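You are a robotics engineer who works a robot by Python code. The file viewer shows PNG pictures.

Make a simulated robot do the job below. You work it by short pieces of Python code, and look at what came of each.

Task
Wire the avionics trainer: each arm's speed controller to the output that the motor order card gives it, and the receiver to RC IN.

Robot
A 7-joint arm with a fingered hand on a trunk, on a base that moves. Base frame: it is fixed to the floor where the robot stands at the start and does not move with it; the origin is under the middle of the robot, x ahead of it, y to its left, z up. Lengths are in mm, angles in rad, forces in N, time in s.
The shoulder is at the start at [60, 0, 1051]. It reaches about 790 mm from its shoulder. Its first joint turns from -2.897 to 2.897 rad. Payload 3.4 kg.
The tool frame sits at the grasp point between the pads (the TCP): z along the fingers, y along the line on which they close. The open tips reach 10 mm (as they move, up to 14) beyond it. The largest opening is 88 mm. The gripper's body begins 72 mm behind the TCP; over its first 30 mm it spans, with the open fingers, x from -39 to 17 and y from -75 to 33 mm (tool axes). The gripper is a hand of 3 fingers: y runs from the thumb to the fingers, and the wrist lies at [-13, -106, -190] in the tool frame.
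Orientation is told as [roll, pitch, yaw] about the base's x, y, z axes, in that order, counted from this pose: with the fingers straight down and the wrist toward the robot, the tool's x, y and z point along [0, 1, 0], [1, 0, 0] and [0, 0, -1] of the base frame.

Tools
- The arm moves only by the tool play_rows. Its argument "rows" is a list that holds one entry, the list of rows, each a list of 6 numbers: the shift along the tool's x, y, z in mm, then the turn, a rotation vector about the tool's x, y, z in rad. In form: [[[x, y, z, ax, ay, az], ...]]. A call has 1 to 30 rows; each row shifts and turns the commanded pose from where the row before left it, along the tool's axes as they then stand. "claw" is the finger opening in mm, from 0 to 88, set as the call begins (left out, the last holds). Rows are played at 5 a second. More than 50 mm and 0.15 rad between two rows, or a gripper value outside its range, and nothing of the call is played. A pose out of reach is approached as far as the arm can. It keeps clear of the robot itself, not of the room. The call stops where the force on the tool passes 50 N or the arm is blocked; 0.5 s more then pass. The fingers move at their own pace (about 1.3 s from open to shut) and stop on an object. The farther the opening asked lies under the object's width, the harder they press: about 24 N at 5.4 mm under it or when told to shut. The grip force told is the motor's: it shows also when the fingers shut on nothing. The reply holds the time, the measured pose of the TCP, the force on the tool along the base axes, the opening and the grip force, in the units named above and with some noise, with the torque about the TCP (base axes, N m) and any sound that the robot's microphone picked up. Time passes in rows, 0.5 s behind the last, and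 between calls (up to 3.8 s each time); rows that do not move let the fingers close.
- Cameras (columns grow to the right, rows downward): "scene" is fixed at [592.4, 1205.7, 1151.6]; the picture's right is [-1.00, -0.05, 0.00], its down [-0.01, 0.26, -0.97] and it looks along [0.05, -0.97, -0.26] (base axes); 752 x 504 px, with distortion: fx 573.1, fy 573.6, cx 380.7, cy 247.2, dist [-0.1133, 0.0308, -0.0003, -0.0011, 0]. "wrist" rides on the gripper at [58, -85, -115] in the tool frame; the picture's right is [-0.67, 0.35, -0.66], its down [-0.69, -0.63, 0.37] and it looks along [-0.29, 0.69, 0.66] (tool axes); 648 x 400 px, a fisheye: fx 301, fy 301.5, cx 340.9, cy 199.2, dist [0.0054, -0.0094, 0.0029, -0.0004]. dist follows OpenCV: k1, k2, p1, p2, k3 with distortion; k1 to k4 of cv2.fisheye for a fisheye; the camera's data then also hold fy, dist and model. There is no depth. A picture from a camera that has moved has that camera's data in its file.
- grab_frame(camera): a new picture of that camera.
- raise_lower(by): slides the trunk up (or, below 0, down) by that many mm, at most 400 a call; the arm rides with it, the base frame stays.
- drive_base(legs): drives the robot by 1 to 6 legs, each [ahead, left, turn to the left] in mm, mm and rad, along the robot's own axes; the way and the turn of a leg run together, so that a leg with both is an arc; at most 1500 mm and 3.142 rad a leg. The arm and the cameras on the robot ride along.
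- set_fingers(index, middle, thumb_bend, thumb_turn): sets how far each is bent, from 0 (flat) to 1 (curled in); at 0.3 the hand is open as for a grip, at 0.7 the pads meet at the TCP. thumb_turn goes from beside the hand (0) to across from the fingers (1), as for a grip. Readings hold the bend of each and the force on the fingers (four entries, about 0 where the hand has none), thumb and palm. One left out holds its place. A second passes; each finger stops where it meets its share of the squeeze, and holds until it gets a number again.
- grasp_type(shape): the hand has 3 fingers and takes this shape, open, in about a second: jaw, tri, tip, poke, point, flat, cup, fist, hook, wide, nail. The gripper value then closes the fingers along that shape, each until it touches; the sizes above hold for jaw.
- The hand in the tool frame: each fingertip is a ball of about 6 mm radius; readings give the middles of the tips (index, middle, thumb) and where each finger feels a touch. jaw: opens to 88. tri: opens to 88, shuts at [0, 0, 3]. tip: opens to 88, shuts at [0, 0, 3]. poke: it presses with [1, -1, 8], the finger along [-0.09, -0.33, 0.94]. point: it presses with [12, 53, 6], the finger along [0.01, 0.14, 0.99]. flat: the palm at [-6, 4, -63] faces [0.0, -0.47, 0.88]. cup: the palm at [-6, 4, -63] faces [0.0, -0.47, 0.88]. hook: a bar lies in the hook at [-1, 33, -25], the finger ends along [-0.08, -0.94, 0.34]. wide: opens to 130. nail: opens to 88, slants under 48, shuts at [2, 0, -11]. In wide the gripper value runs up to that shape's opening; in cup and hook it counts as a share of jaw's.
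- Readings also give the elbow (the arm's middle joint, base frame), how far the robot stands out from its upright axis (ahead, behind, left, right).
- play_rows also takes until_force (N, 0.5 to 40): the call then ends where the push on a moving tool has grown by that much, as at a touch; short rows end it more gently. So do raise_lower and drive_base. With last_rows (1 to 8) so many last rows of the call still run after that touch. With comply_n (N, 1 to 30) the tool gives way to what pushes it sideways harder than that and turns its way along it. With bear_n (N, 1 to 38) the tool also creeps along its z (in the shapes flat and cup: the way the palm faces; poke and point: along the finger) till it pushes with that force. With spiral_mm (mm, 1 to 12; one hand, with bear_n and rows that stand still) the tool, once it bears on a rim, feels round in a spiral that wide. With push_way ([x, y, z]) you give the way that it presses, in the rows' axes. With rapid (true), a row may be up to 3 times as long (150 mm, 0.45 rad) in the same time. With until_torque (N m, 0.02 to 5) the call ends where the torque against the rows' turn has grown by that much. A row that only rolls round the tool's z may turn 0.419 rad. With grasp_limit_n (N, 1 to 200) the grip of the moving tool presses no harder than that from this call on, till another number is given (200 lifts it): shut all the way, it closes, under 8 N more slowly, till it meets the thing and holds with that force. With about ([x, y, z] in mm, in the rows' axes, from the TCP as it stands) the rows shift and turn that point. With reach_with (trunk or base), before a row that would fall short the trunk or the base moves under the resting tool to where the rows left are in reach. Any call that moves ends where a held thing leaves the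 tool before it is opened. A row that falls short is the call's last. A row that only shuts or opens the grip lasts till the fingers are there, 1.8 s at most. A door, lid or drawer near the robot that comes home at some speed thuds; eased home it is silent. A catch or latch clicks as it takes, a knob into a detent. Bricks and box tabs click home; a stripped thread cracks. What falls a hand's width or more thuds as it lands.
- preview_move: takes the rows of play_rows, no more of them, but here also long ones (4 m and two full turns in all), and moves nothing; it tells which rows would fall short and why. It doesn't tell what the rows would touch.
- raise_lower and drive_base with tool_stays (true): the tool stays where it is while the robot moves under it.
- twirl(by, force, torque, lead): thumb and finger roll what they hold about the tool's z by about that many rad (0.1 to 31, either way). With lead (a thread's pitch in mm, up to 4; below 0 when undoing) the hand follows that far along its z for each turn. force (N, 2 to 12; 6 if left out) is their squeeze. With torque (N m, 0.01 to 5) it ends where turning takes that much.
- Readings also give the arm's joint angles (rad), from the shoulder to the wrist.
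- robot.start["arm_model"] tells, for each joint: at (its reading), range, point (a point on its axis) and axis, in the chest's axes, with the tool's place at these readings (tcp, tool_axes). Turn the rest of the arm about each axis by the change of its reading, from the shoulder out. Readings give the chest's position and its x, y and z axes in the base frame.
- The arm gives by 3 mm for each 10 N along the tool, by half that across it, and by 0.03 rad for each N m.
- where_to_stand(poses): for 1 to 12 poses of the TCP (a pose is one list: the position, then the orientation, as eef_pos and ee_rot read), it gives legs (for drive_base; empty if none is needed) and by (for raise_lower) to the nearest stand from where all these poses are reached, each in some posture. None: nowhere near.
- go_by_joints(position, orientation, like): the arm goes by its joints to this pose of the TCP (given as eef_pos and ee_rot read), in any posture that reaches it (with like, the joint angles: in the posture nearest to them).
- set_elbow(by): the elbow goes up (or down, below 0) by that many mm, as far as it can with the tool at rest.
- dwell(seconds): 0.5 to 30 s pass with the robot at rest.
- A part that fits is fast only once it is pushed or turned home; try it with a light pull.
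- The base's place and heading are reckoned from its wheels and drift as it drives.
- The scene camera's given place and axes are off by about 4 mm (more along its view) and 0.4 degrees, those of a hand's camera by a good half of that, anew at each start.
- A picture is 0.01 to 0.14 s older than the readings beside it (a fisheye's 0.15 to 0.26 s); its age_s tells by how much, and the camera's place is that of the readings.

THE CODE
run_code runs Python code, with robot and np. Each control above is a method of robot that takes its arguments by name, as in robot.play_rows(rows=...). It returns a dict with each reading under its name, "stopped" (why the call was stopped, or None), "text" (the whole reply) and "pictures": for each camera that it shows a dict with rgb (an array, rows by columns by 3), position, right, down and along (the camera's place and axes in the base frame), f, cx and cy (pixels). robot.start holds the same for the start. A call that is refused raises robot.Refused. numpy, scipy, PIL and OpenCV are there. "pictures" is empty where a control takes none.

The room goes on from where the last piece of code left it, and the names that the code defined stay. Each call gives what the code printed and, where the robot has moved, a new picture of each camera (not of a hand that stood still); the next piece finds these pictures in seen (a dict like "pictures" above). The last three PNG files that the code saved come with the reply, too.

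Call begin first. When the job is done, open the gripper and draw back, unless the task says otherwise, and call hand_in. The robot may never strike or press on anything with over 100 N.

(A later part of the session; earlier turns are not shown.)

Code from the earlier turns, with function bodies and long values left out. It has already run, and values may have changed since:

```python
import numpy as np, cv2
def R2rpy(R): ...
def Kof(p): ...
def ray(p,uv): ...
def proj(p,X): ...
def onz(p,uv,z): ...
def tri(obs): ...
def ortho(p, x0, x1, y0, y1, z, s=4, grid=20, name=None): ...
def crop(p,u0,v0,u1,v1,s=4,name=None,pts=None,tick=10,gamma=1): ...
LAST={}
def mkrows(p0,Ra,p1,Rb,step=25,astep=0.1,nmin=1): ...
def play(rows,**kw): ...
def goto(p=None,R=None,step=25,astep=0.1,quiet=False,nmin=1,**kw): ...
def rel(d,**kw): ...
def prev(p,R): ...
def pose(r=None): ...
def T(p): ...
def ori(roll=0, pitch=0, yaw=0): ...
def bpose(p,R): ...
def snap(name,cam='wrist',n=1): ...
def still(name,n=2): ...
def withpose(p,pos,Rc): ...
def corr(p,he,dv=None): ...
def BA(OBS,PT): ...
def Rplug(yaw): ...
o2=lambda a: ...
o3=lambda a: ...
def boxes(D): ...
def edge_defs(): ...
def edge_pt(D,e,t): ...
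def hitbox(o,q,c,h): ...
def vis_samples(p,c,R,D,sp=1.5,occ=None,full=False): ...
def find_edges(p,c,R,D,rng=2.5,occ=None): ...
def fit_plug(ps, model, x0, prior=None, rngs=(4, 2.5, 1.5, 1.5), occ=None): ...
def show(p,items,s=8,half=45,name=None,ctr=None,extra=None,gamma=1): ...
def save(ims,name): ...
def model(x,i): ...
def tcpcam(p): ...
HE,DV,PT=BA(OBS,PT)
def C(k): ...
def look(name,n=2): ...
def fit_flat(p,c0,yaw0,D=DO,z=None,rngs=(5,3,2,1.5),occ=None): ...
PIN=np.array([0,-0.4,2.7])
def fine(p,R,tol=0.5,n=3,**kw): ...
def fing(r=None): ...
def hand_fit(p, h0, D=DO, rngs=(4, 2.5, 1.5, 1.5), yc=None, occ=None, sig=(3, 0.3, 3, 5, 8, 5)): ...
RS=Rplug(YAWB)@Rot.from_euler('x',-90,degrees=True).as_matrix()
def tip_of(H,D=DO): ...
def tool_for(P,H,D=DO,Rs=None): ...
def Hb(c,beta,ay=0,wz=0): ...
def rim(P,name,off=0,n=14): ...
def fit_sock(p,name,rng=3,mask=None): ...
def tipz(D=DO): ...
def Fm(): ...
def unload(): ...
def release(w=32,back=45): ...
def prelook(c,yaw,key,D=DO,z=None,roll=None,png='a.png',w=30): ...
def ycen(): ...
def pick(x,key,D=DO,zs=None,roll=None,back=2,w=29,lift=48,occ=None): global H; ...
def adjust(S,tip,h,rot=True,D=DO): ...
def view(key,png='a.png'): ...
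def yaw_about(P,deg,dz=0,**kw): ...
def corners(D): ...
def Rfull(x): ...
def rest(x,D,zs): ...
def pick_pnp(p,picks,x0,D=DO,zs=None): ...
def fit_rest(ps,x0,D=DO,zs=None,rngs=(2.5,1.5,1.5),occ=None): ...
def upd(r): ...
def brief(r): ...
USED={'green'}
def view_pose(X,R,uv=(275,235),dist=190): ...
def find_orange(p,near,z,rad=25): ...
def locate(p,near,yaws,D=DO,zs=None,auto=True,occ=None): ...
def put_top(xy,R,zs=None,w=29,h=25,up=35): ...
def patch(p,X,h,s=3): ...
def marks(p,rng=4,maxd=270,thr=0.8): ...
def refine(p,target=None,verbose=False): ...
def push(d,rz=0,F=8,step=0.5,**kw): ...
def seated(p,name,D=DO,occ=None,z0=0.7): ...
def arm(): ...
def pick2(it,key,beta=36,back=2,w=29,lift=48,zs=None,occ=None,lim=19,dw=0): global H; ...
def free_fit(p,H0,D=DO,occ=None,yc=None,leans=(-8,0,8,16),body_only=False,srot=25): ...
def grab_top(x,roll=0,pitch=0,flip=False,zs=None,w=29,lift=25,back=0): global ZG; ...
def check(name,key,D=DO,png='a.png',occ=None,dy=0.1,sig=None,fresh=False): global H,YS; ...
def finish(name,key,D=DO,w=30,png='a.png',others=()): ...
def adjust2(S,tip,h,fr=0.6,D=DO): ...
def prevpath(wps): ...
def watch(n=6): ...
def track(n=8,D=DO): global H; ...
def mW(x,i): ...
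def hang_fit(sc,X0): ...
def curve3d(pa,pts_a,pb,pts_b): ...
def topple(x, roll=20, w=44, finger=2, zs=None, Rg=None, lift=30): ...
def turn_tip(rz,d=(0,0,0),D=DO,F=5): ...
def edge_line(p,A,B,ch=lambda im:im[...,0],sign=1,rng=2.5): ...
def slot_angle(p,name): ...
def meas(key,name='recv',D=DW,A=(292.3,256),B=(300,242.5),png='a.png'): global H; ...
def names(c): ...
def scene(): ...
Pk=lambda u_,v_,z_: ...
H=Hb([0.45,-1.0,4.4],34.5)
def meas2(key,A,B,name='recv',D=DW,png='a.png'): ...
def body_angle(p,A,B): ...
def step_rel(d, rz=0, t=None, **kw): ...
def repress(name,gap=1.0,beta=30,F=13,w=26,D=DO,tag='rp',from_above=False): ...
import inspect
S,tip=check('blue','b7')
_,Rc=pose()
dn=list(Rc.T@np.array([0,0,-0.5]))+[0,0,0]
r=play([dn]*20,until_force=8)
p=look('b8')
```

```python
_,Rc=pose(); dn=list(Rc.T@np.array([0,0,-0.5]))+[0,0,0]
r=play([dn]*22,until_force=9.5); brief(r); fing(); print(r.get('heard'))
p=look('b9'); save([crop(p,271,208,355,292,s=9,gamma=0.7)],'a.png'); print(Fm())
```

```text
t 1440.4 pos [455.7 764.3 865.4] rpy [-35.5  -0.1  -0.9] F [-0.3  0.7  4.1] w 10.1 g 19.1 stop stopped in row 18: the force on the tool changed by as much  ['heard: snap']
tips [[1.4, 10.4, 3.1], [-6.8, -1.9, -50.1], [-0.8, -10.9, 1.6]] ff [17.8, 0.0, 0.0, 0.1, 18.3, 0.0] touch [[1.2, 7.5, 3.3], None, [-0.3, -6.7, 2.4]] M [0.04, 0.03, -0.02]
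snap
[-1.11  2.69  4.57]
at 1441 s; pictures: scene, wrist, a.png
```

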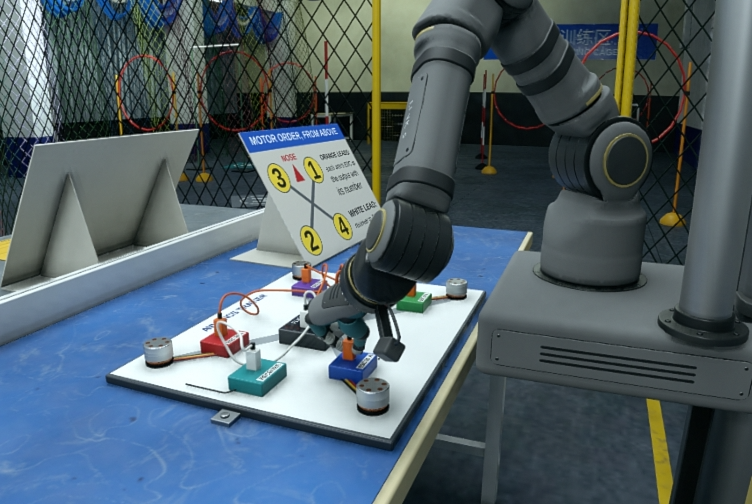

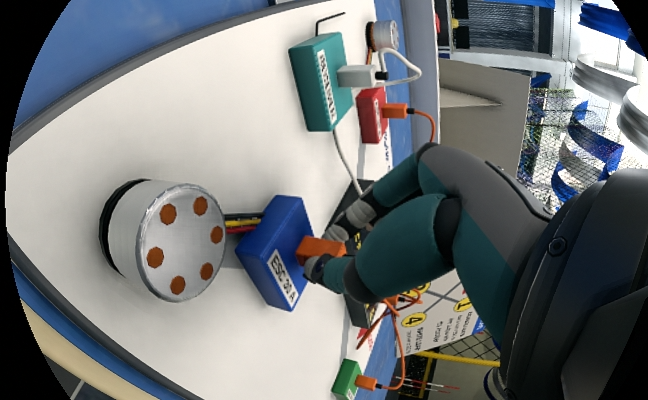

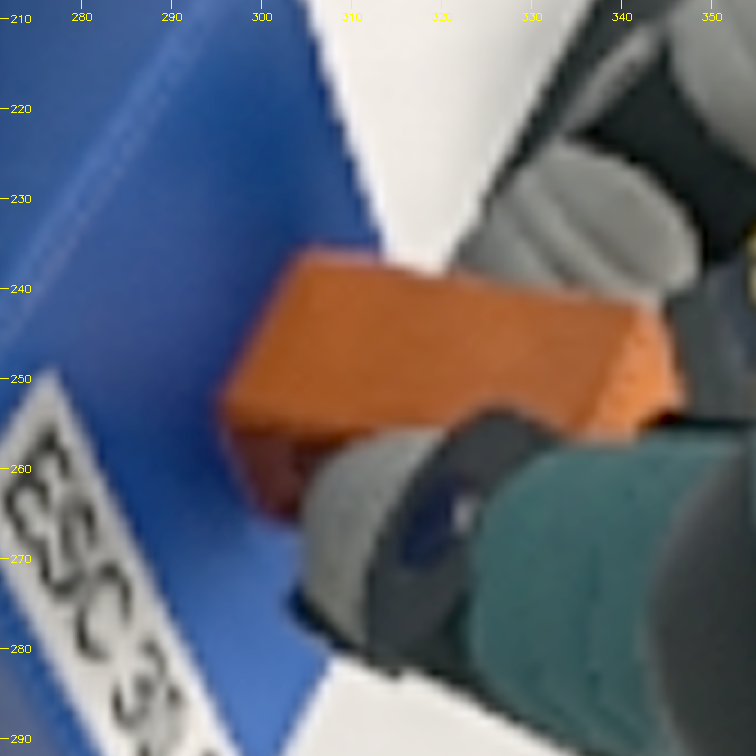

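```python
finish('blue','b10'); print(USED); arm()
```

```text
t 1444.3 pos [456.1 763.2 865.9] rpy [-35.5  -0.1  -0.9] F [0.2 0.8 4.3] w 9.5 g 23.6 stop stopped in row 10: the force on the tool changed by as much  []
tips [[1.5, 10.1, 3.8], [-6.8, -1.9, -50.1], [1.1, -10.3, 2.4]] ff [22.1, 0.0, 0.1, 0.0, 22.5, 0.0] touch [[0.7, 7.4, 3.1], None, [0.6, -7.0, 2.9]] M [-0.01, -0.01, 0.03]
unloaded [-0.09  1.92  2.4 ]
t 1447.2 pos [455.2 762.1 865. ] rpy [-35.5   0.1  -0.9] F [ 0.2  0.3 -0.1] w 31.3 g 0.0 stop  []
t 1448.9 pos [456.9 783.1 902.5] rpy [-35.5   0.1  -0.9] F [ 0.8 -0.5  0. ] w 31.3 g 0.0 stop  []
refine marks 4 d [-0.17 -0.21  1.83] [-0.05  0.06  0.07]
blue gap -0.57 [ 0.46  0.01 -0.57 -1.1  -0.65 -0.18] (77, 0.27)
t 1450.8 pos [455.7 792.7 973.3] rpy [-35.5  -0.1  -1.2] F [-0.1  0.9  0.4] w 31.3 g 0.0 stop  []
{'green', 'RC', 'blue', 's3', 'recv', 's2', 's4', 'purple', 's1', 'red'}
q [-0.597, 0.368, 0.62, 1.941, -1.033, 1.429, 1.464] elbow [ 281.09  635.97 1302.7 ] chest z 1067.8
at 1451 s; pictures: scene, wrist, a.png
```

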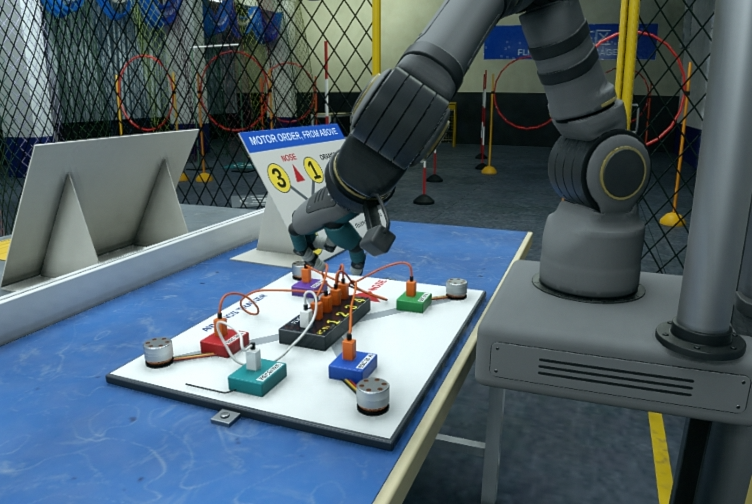

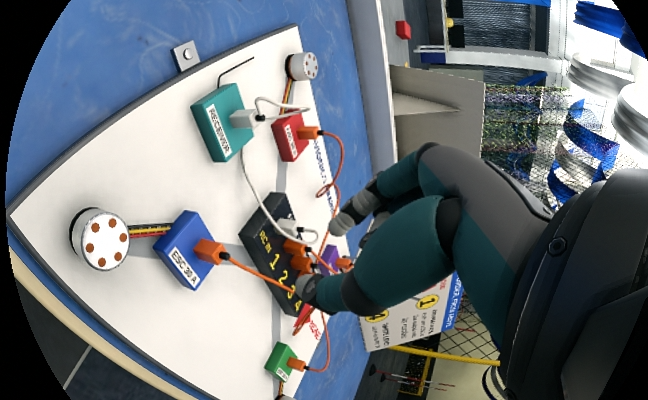

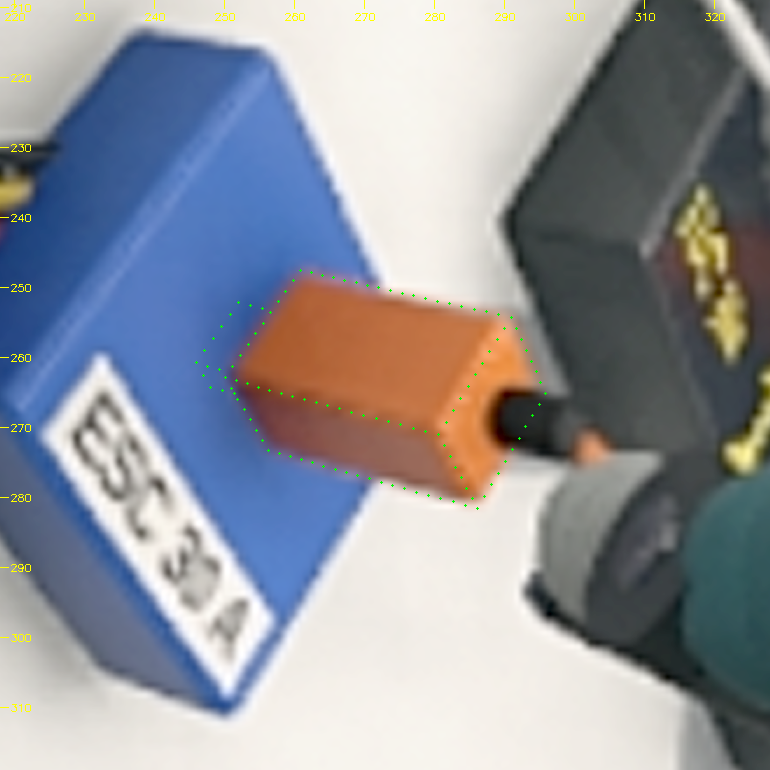

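```python
CAM=np.array([58,-85,-115.])
Rv=ori(-68,-15,0); cam=np.array([430,715,910.]); Pv=cam-Rv@CAM
print('tcp',Pv,'wrist',Pv+Rv@[-13,-106,-190])
print('body low', min((Pv+Rv@[x_,y_,z_])[2] for x_ in(-39,20) for y_ in(-75,33) for z_ in(-102,-72)), 'tips', [Pv+Rv@np.array(t_) for t_ in LAST['fingertips']])
prevpath([(np.array([490,700,1000.]),ori(-50,-7,0)),(Pv+[0,0,45],Rv),(Pv,Rv)])
sc=scene(); save([crop(sc,260,240,440,380,s=8,gamma=0.8)],'a.png')
```

```text
tcp [509.34 586.65 942.33] wrist [385.41 757.94 995.29]
body low 931.0614281421291 tips [array([530.15, 584.26, 946.57]), array([501.02, 620.04, 961.77]), array([488.4 , 583.51, 935.08])]
3 every row is in reach
fingertips at the last pose, as now bent (base frame): [[683.0, 394.0, 947.0], [667.0, 438.0, 963.0], [644.0, 407.0, 936.0]]
at 1451 s; pictures: scene, wrist, a.png
```

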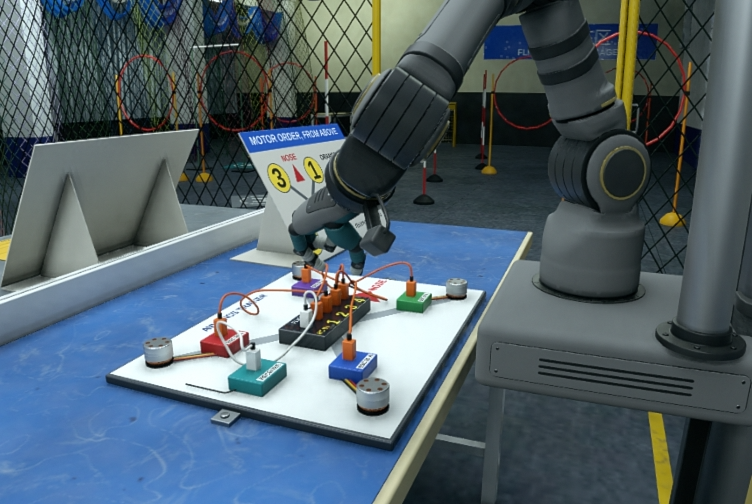

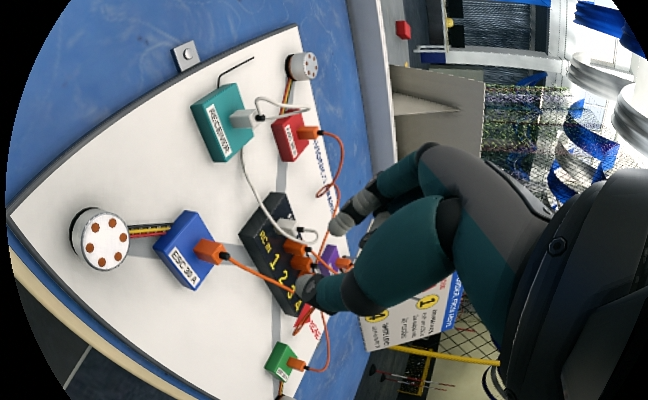

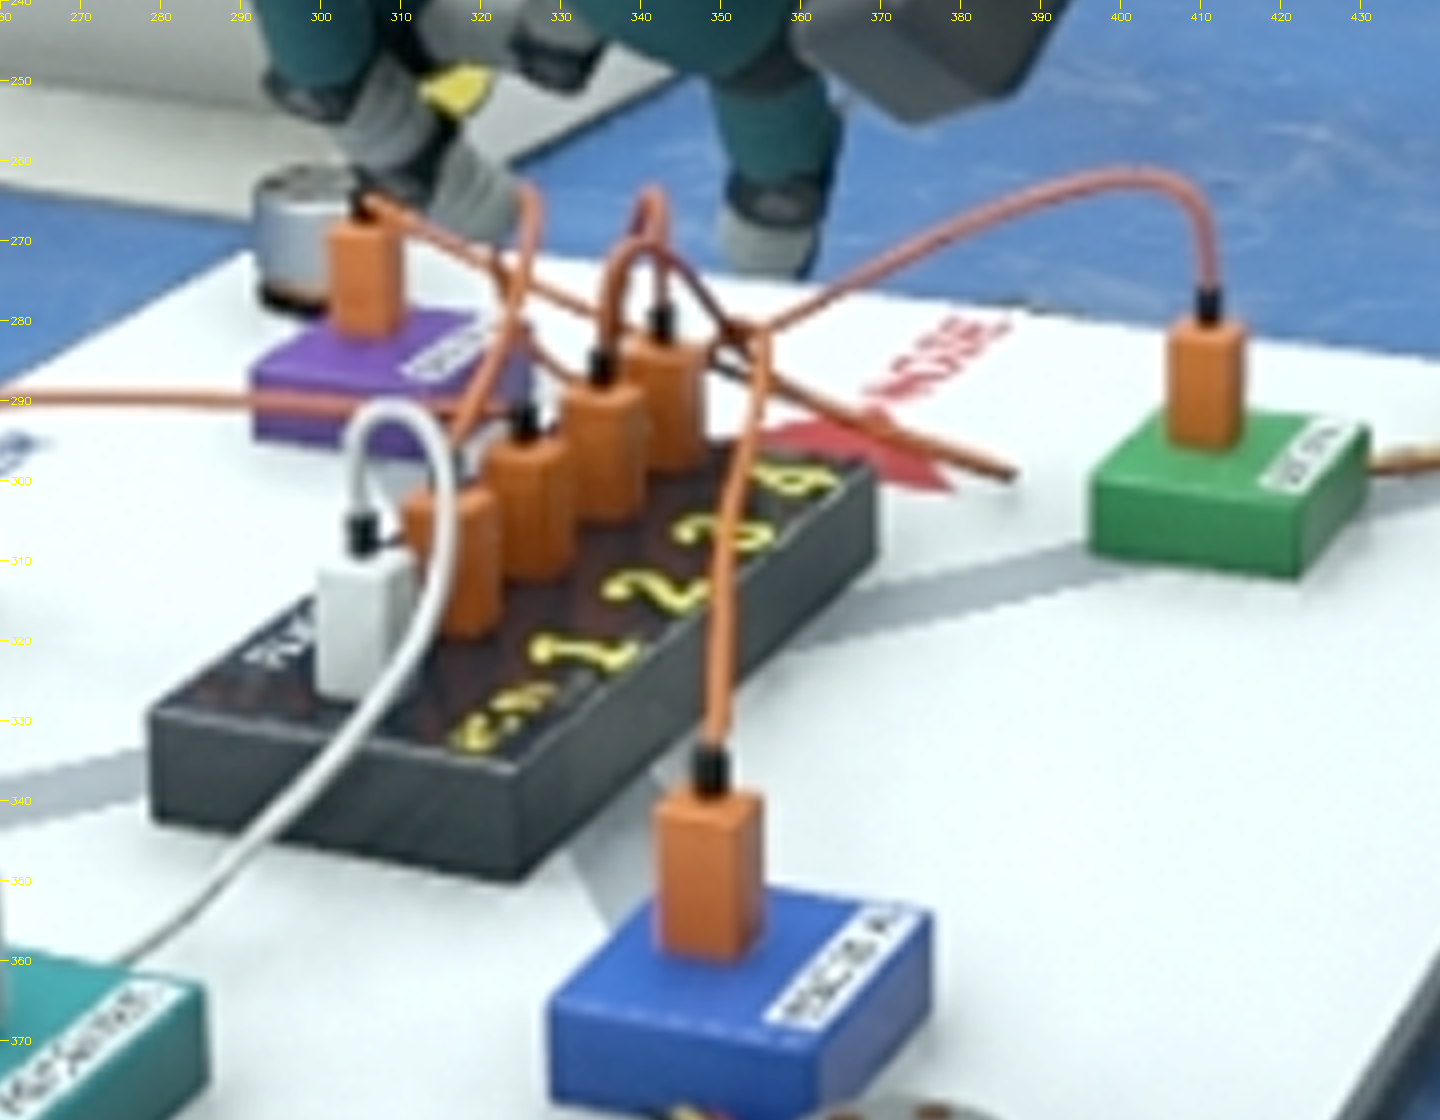

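```python
r=goto(np.array([490,700,1000.]),ori(-50,-7,0),step=15,astep=0.08,until_force=3)
r=goto(Pv+[0,0,45],Rv,step=15,astep=0.08,until_force=3); arm()
p=look('v0')
```

```text
t 1455.3 pos [ 490.7  698.6 1000.7] rpy [-49.6  -7.2  -0.1] F [-0.3 -0.2  0. ] w 31.3 g 0.0 stop  []
t 1460.4 pos [508.2 586.9 989.5] rpy [-68.2 -15.2   0.1] F [0.  0.6 0.1] w 31.3 g 0.2 stop  []
q [-0.473, 0.333, 0.36, 2.37, -1.501, 1.588, 1.562] elbow [ 288.96  616.65 1305.9 ] chest z 1067.8
at 1461 s; pictures: scene, wrist
```

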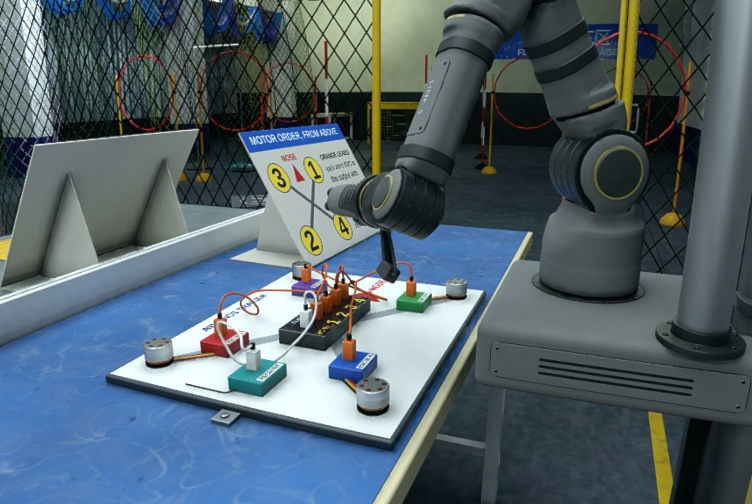

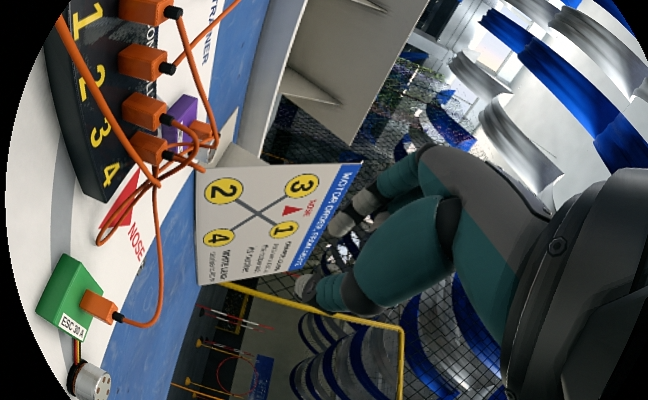

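```python
Rv=ori(-68,-15,14); cam=np.array([432,705,908.]); Pv=cam-Rv@CAM
print('tcp',Pv,'wrist',Pv+Rv@[-13,-106,-190],'tips',[Pv+Rv@np.array(t_) for t_ in LAST['fingertips']])
r=goto(Pv+[0,0,40],Rv,step=8,astep=0.05,until_force=3)
r=goto(Pv,Rv,step=4,until_force=2); arm()
p=look('v1',n=6)
def upright(p,x0,y0,x1,y1,s,g=0.6):
    from PIL import Image
    a=np.clip(np.asarray(p['rgb'],float)[y0:y1,x0:x1]/255,0,1)**g
    im=Image.fromarray((a*255).astype('uint8')).resize(((x1-x0)*s,(y1-y0)*s),Image.BICUBIC)
    return im.rotate(90,expand=True)
uv=np.array([proj(p,PT[n])[0] for n in ['RC','s1','s2','s3','s4','purple']]); print(uv)
upright(p,int(uv[:5,0].min())-25,max(0,int(uv[:5,1].min())-25),int(uv[:5,0].max())+85,int(uv[:5,1].max())+30,7).save('a.png')
```

```text
tcp [540.03 599.65 940.33] wrist [378.34 735.88 993.29] tips [array([560.8 , 602.37, 944.57]), array([523.88, 630.04, 959.77]), array([520.47, 591.55, 933.08])]
t 1463.1 pos [541.  600.6 979. ] rpy [-68.  -14.6  14.1] F [-0.1  0.9  0.3] w 31.3 g 0.0 stop  []
t 1465.5 pos [541.  598.6 940.4] rpy [-68.1 -15.2  14. ] F [ 0.2 -0.7 -0.1] w 31.3 g 0.1 stop  []
q [-0.471, 0.485, 0.302, 2.417, -1.806, 1.513, 1.731] elbow [ 321.99  628.59 1282.6 ] chest z 1067.8
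[[207.89  -9.84]
 [189.07  62.14]
 [178.89 127.45]
 [173.75 181.89]
 [172.02 225.34]
 [211.49 204.96]]
at 1466 s; pictures: scene, wrist, a.png
```

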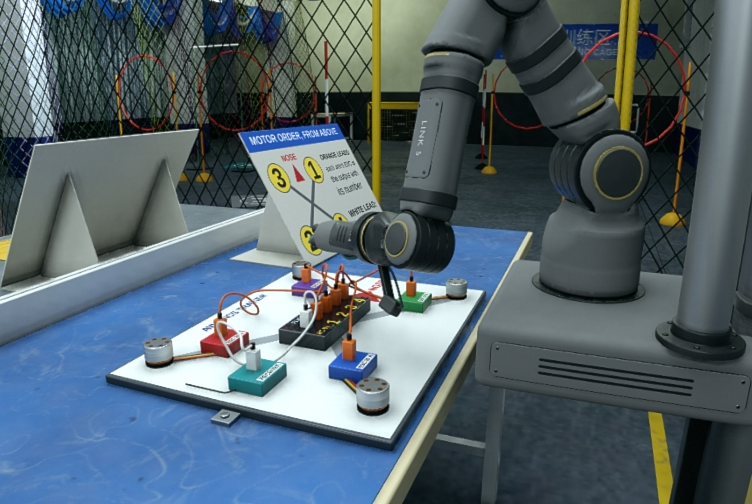

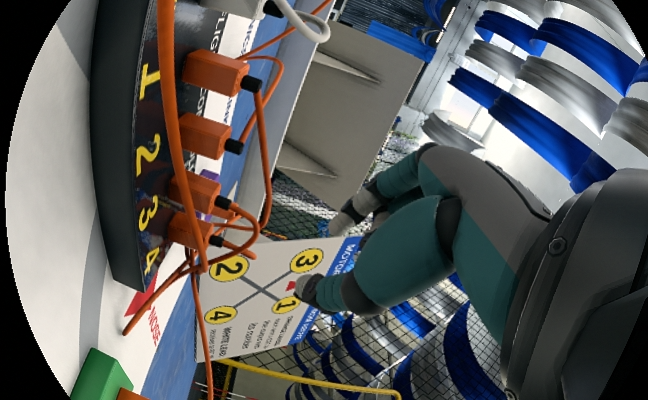

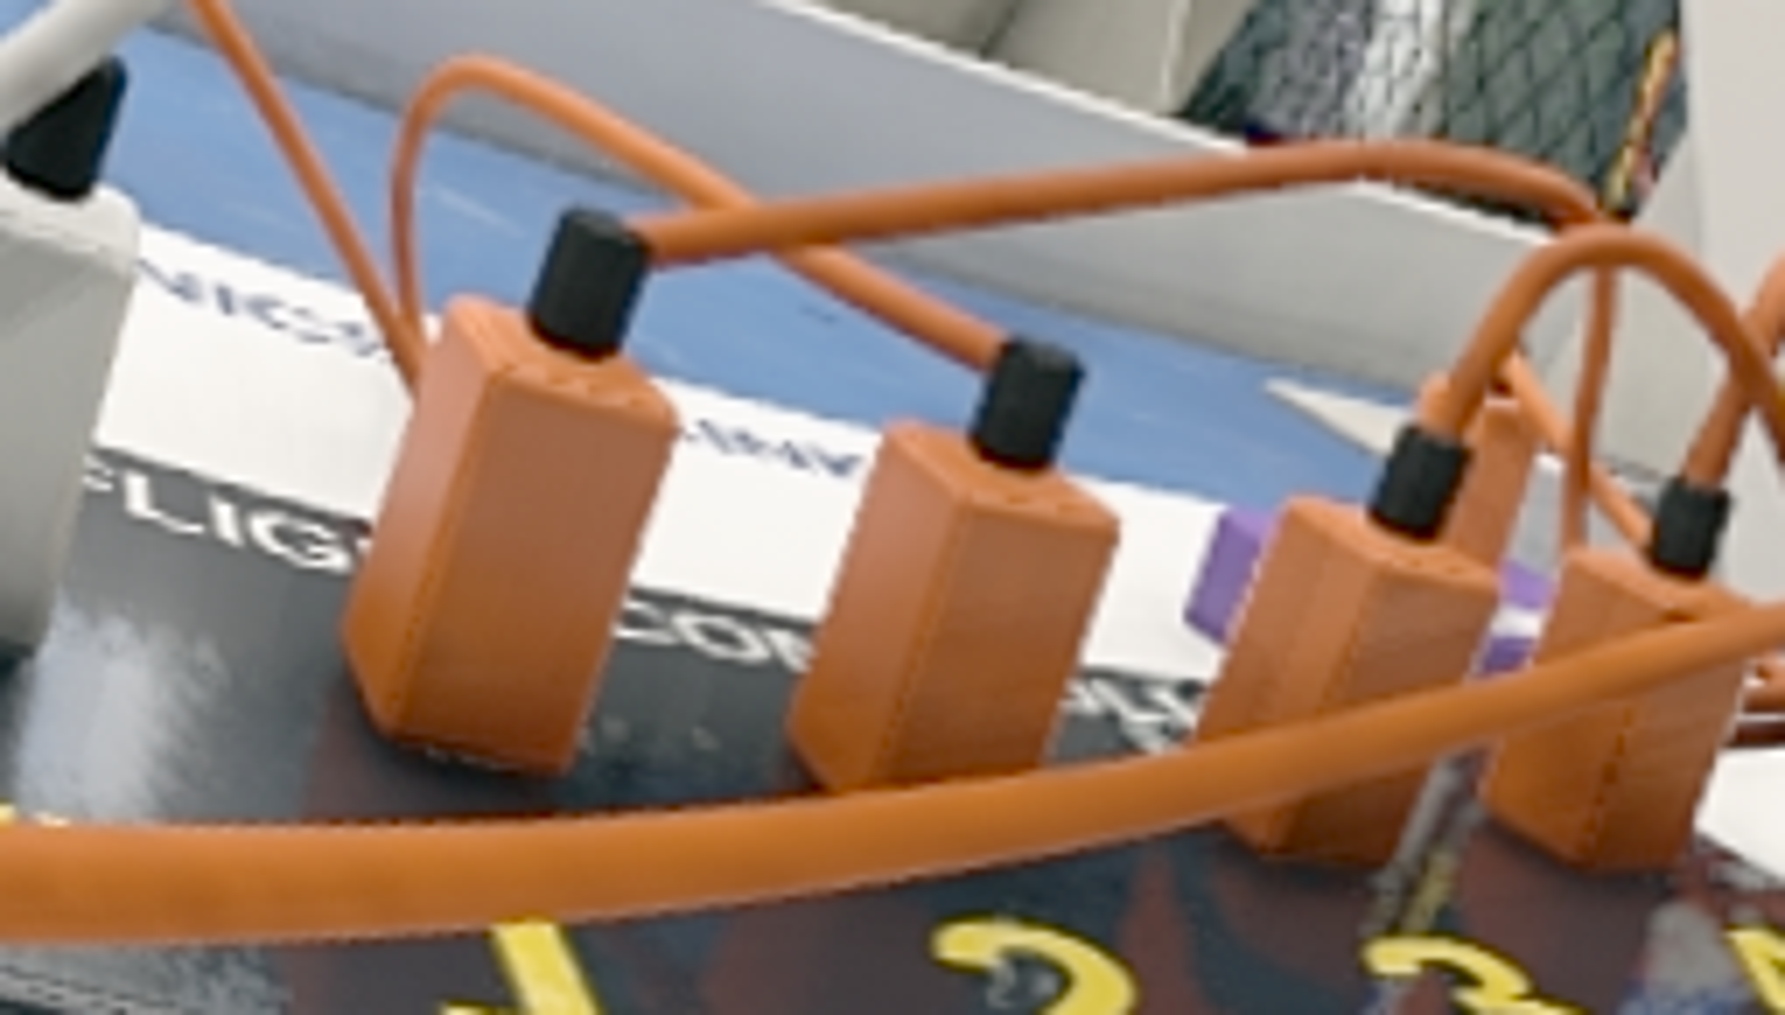

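```python
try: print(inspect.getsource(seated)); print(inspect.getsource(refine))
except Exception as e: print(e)
pr,_=refine(p); its=[seated(pr,n) for n in ['s1','s2','s3','s4']]
show(pr,its,gamma=0.7,half=115,s=4,name='b.png')
r=rel([0,0,-10],step=3,until_force=2)
p=look('v2',n=6)
uv=np.array([proj(p,PT[n])[0] for n in ['RC','s1','s2','s3','s4','purple']])
upright(p,int(uv[:5,0].min())-25,max(0,int(uv[:5,1].min())-25),int(uv[:5,0].max())+85,int(uv[:5,1].max())+30,7).save('a.png')
pr,_=refine(p); its=[seated(pr,n) for n in ['s1','s2','s3','s4']]
```

```text
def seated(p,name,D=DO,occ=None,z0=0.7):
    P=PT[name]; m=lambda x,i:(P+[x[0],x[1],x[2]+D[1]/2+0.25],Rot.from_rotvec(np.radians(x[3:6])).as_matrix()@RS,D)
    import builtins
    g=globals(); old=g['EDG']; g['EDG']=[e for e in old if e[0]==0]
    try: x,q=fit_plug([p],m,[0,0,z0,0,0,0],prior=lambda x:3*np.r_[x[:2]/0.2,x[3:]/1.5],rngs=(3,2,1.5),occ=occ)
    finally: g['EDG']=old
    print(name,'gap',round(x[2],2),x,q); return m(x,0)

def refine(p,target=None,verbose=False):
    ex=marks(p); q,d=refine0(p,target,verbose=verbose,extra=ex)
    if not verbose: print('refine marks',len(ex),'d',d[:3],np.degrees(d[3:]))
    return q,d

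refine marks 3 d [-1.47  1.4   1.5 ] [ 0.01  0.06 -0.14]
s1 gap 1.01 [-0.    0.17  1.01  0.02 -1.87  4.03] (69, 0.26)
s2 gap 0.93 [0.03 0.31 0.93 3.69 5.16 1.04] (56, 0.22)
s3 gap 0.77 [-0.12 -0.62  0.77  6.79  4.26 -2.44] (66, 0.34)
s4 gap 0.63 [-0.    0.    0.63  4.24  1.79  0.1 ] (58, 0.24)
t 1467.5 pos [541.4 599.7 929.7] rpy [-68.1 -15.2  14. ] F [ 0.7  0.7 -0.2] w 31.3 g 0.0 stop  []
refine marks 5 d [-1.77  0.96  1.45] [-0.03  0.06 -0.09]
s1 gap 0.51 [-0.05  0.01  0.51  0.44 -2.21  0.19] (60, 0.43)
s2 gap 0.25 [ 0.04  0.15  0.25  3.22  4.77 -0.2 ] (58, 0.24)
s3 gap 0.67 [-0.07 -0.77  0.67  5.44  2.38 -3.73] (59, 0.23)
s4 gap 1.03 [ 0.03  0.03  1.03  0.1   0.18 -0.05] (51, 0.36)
at 1468 s; pictures: scene, wrist, b.png, a.png
```

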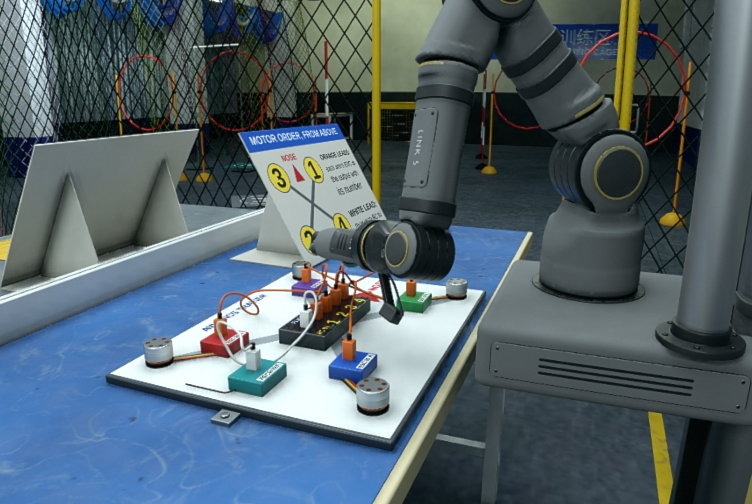

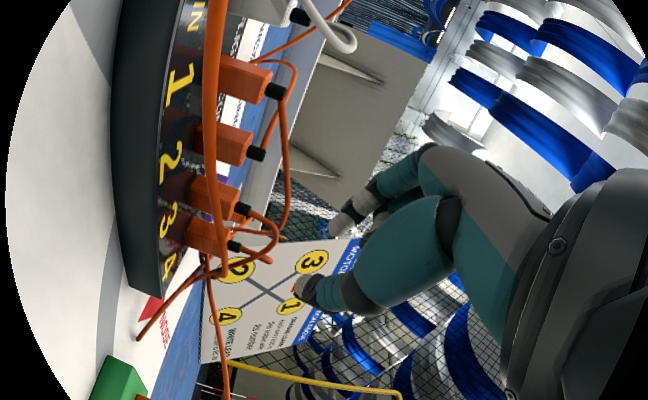

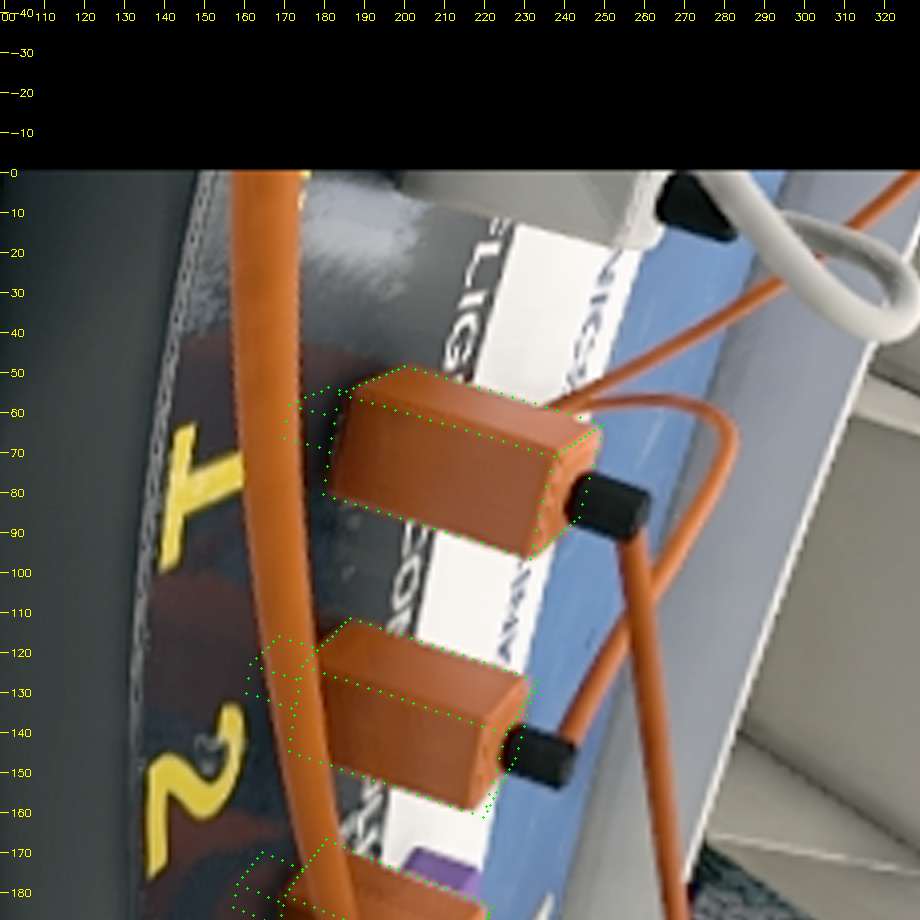

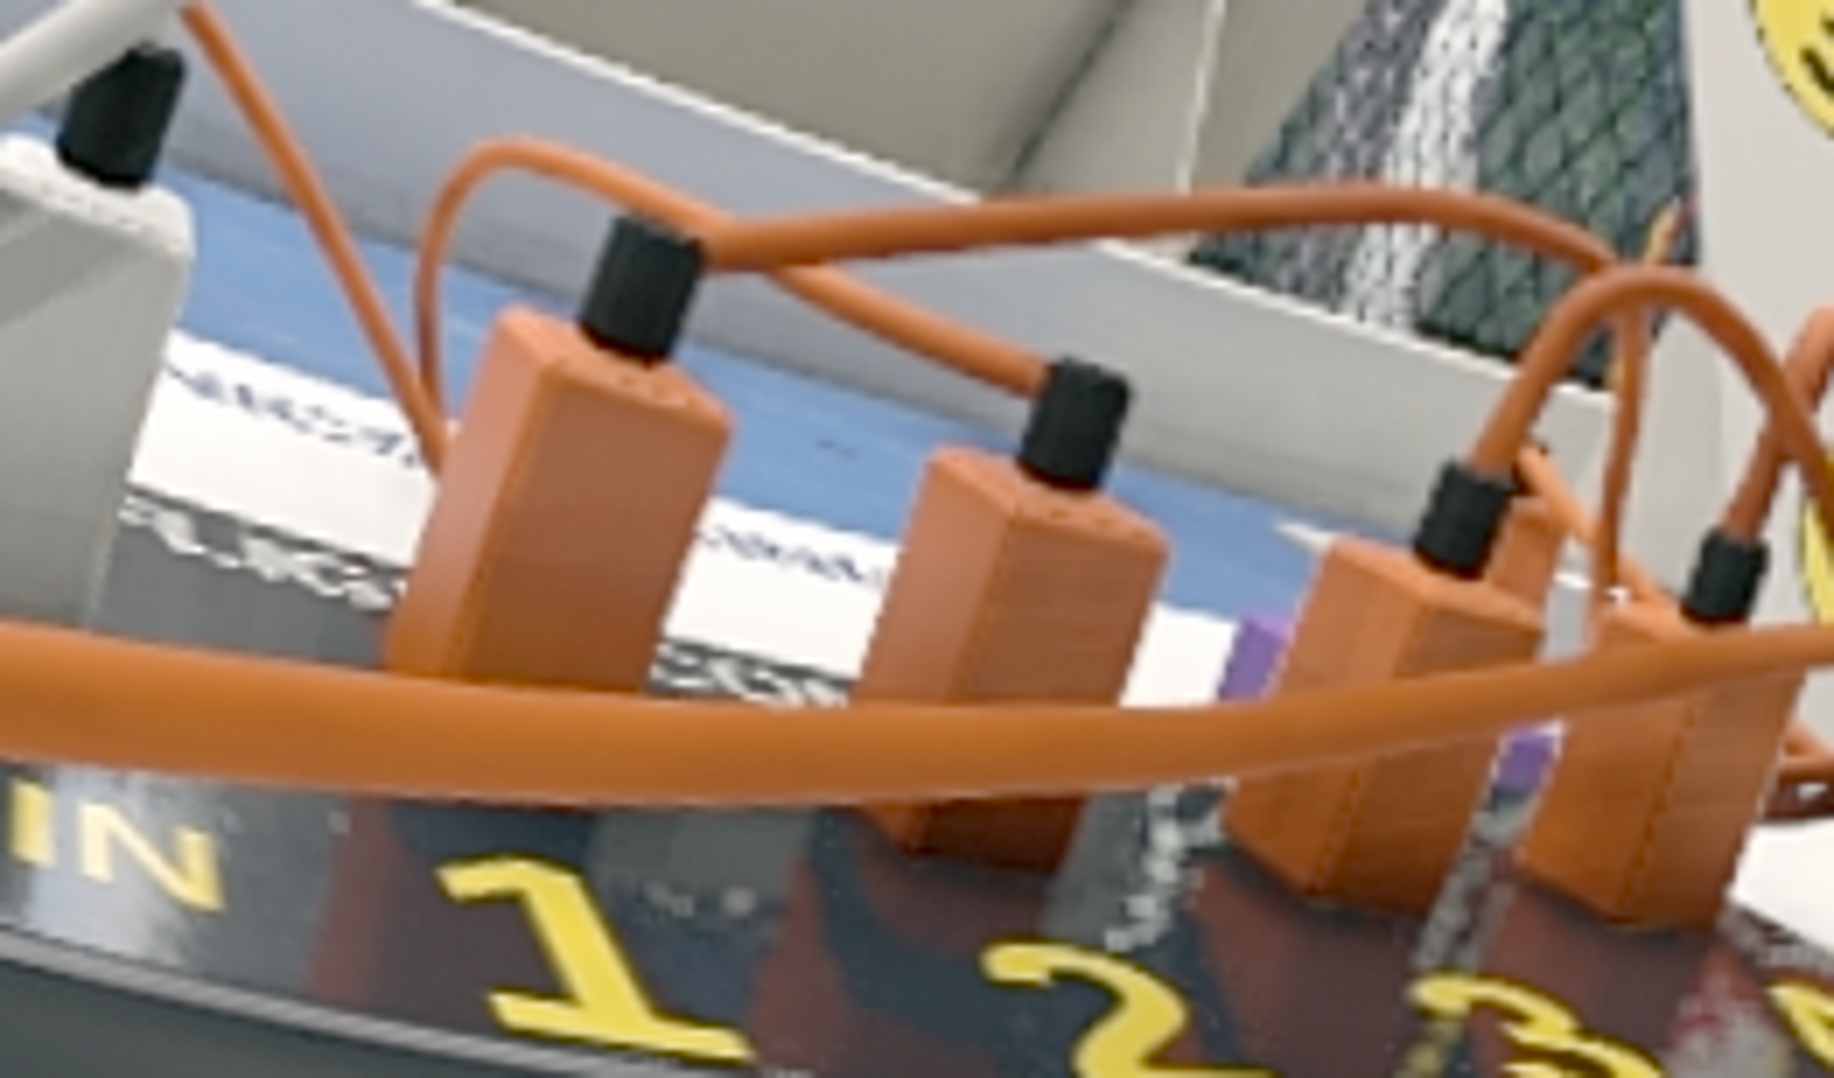

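```python
r=rel([0,0,65],step=8,until_force=3)
beta=14; Rg=RS@Hb([0,0,0],beta)[1].T; print(np.degrees(R2rpy(Rg)))
pg=PT['s1']+[0.4,0,0.8+11.7+1.5]-Rg@PIN
prevpath([(np.array([545,650,1000.]),ori(-35,0,0)),(pg-Rg[:,2]*70,Rg),(pg,Rg)])
r=goto(np.array([545,650,1000.]),ori(-35,0,0),step=12,astep=0.08,until_force=3)
r=goto(pg-Rg[:,2]*60,Rg,step=10,astep=0.06,until_force=3,claw=26); arm()
p=look('rp0'); pr,d=refine(p)
save([crop(p,200,150,380,330,s=5,gamma=0.7), crop(scene(),260,230,400,370,s=6,gamma=0.8)],'a.png')
```

```text
t 1471.1 pos [540.  597.9 995.2] rpy [-68.  -15.1  14. ] F [-0.   0.1  0. ] w 31.3 g 0.1 stop  []
[-14.     0.    -0.85]
4 every row is in reach
fingertips at the last pose, as now bent (base frame): [[743.0, 466.0, 869.0], [722.0, 477.0, 911.0], [702.0, 480.0, 869.0]]
t 1473.8 pos [544.2 650.6 999.1] rpy [-35.2   0.1  -0.1] F [ 0.5 -0.2  0. ] w 31.3 g 0.1 stop  []
t 1477.4 pos [544.7 687.  931. ] rpy [-14.2  -0.2  -0.9] F [ 0.2 -0.2  0.7] w 26.6 g 0.0 stop  []
q [-0.309, 0.115, 0.302, 2.285, -1.161, 0.618, 1.463] elbow [ 249.69  580.24 1320.8 ] chest z 1067.8
refine marks 8 d [ 0.14 -0.61  0.05] [-0.08 -0.11  0.16]
Traceback (most recent call last):
  File "code235", line 8, in <module>
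    save([crop(p,200,150,380,330,s=5,gamma=0.7), crop(scene(),260,230,400,370,s=6,gamma=0.8)],'a.png')
    ~~~~^^^^^^^^^^^^^^^^^^^^^^^^^^^^^^^^^^^^^^^^^^^^^^^^^^^^^^^^^^^^^^^^^^^^^^^^^^^^^^^^^^^^^^^^^^^^^^
ValueError: all the input array dimensions except for the concatenation axis must match exactly, but along dimension 0, the array at index 0 has size 900 and the array at index 1 has size 840
at 1478 s; pictures: scene, wrist
```

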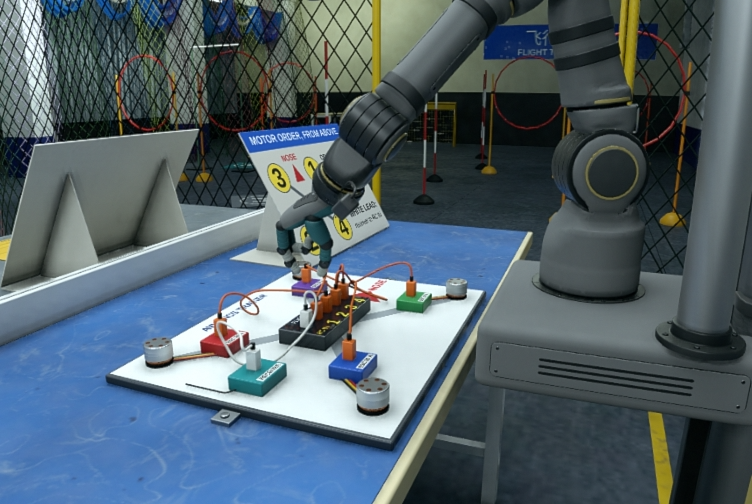

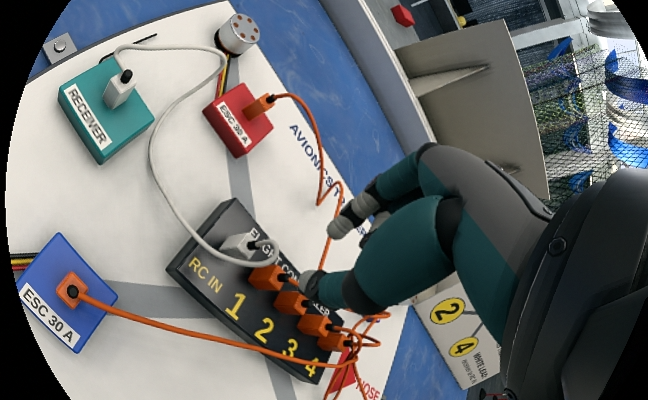

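```python
sc=scene()
def onray(p,uv,z): return onz(p,uv,z)
pts=[(262,243),(275,247),(274,258),(262,265),(240,264),(215,255)]
P=[]; 
for uv in pts:
    for z in range(870,921,10):
        X=np.array(onz(pr,np.array(uv,float),z)).reshape(-1)[:3]; P.append((uv,z,X,proj(sc,X)[0],proj(C('v1'),X)[0]))
for a in P: print(a[0],a[1],a[2][:2].round(0),a[3].round(1),a[4].round(0))
save([crop(p,200,200,340,340,s=6,gamma=0.7), crop(sc,280,270,350,340,s=12,gamma=0.8)],'a.png')
```

```text
(262, 243) 870 [558. 689.] [300.4 311.3] [247.  24.]
(262, 243) 880 [552. 694.] [302.4 306.3] [270.  18.]
(262, 243) 890 [545. 700.] [304.4 301.1] [296.  13.]
(262, 243) 900 [539. 705.] [306.5 295.7] [326.   9.]
(262, 243) 910 [533. 710.] [308.6 290.2] [360.   5.]
(262, 243) 920 [527. 715.] [310.8 284.6] [398.   3.]
(275, 247) 870 [564. 679.] [300.1 308.2] [244.  45.]
(275, 247) 880 [557. 685.] [302.1 303.4] [266.  40.]
(275, 247) 890 [550. 691.] [304.1 298.4] [290.  35.]
(275, 247) 900 [544. 697.] [306.2 293.3] [318.  30.]
(275, 247) 910 [537. 702.] [308.3 288. ] [351.  26.]
(275, 247) 920 [531. 708.] [310.5 282.6] [388.  22.]
(274, 258) 870 [557. 675.] [305.8 307.9] [237.  55.]
(274, 258) 880 [551. 681.] [307.5 303.1] [259.  50.]
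(274, 258) 890 [545. 687.] [309.2 298.1] [284.  45.]
(274, 258) 900 [538. 693.] [311. 293.] [313.  39.]
(274, 258) 910 [532. 699.] [312.8 287.8] [347.  34.]
(274, 258) 920 [526. 706.] [314.7 282.4] [386.  30.]
(262, 265) 870 [546. 680.] [311.1 310.1] [231.  47.]
(262, 265) 880 [541. 686.] [312.6 305.2] [255.  41.]
(262, 265) 890 [535. 692.] [314. 300.] [283.  35.]
(262, 265) 900 [530. 698.] [315.5 294.8] [315.  30.]
(262, 265) 910 [524. 703.] [317.1 289.4] [352.  25.]
(262, 265) 920 [519. 709.] [318.7 283.9] [394.  21.]
(240, 264) 870 [535. 694.] [313.9 314.7] [231.  14.]
(240, 264) 880 [530. 699.] [315.2 309.4] [258.   7.]
(240, 264) 890 [525. 704.] [316.6 304. ] [290.   1.]
(240, 264) 900 [521. 709.] [318.  298.4] [326.  -5.]
(240, 264) 910 [516. 714.] [319.4 292.7] [368.  -9.]
(240, 264) 920 [511. 719.] [320.9 286.8] [414. -10.]
(215, 255) 870 [527. 711.] [313.6 320.1] [238. -35.]
(215, 255) 880 [523. 715.] [314.9 314.4] [269. -42.]
(215, 255) 890 [518. 719.] [316.3 308.5] [305. -48.]
(215, 255) 900 [514. 723.] [317.8 302.5] [345. -52.]
(215, 255) 910 [510. 727.] [319.2 296.4] [390. -53.]
(215, 255) 920 [506. 731.] [320.7 290.2] [438. -51.]
at 1478 s; pictures: a.png
```

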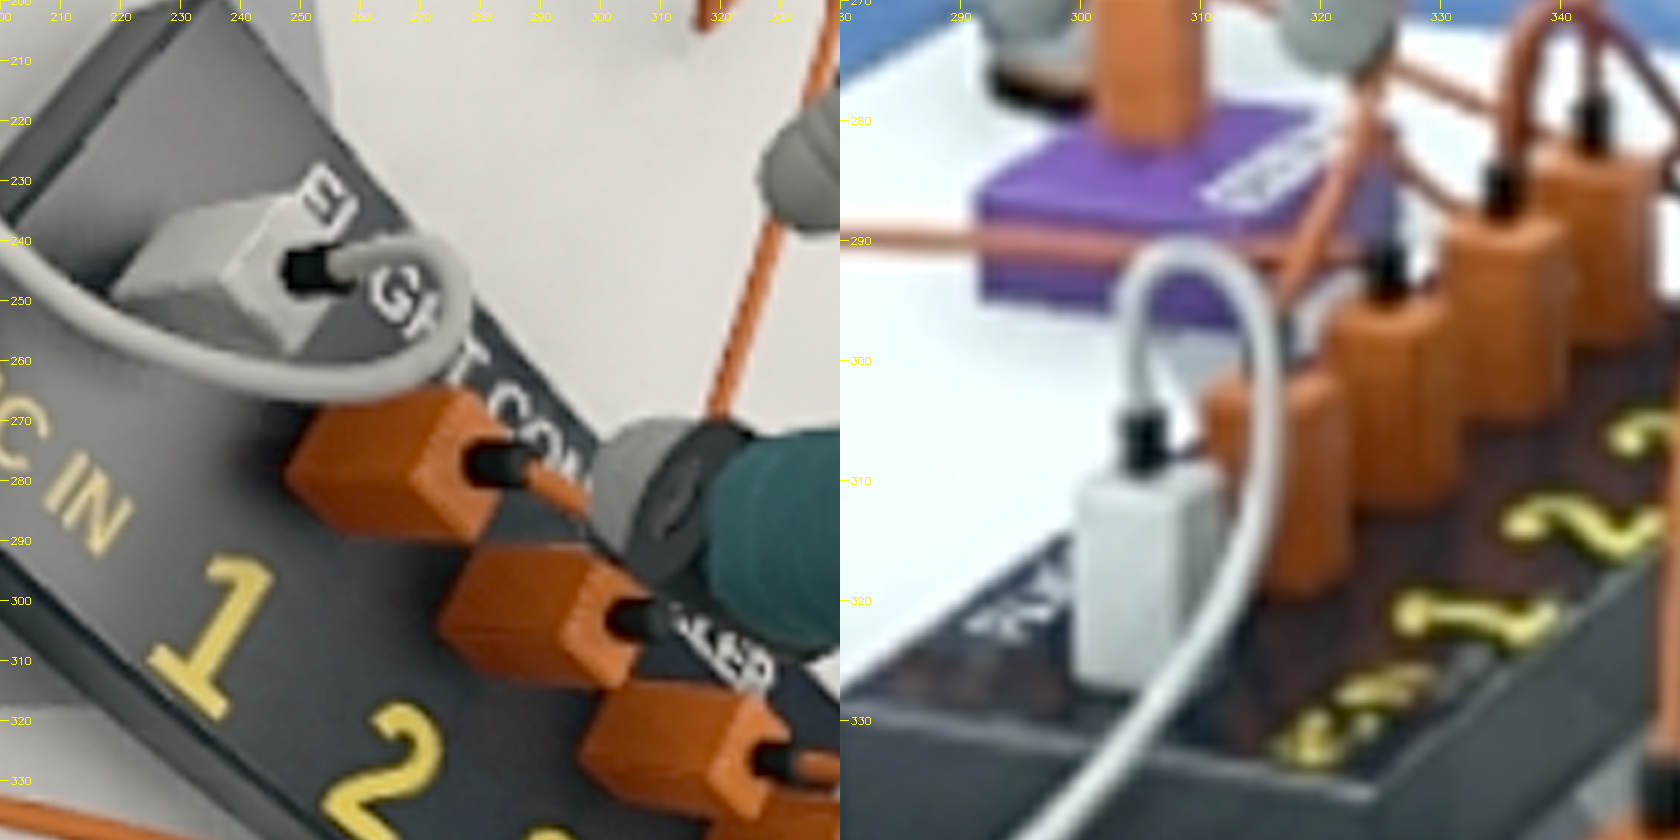

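```python
ok=repress('s1',gap=0.8,beta=14,F=13,w=26,tag='rp1'); print(ok)
```

```text
t 1480.2 pos [545.2 675.3 891.8] rpy [-13.6   0.   -0.8] F [-0.5  0.  -0.5] w 26.6 g 0.0 stop  []
t 1483.2 pos [542.9 671.2 870.6] rpy [-14.2  -0.1  -1. ] F [-0.3 -1.   0. ] w 26.6 g 0.0 stop  []
t 1485.2 pos [543.9 672.  870.8] rpy [-13.8  -0.1  -0.9] F [ 0.8  1.  -0.2] w 8.5 g 22.1 stop  []
tips [[2.8, 9.7, 2.8], [-5.8, -3.2, -47.8], [-0.6, -9.5, 2.1]] ff [20.8, 0.0, 0.0, 0.0, 19.8, 0.0] touch [[1.0, 6.5, 3.5], None, [0.0, -7.3, 2.7]] M [-0.05, 0.0, 0.0]
[ 0.94 -0.    1.  ]
t 1490.3 pos [544.6 671.5 869.8] rpy [-13.8  -0.1  -0.7] F [-2.7 -0.8  4.8] w 8.6 g 22.2 stop stopped in row 18: the force on the tool changed by as much  []
tips [[0.8, 9.3, 3.0], [-7.1, -2.2, -49.2], [1.3, -11.1, 1.7]] ff [19.9, 0.0, 0.1, 0.0, 22.2, 0.1] touch [[0.7, 6.4, 3.2], None, [0.8, -8.1, 2.7]] M [0.01, 0.01, 0.04]
[-0.51 -0.43  3.88]
True
at 1491 s; pictures: scene, wrist, a.png
```

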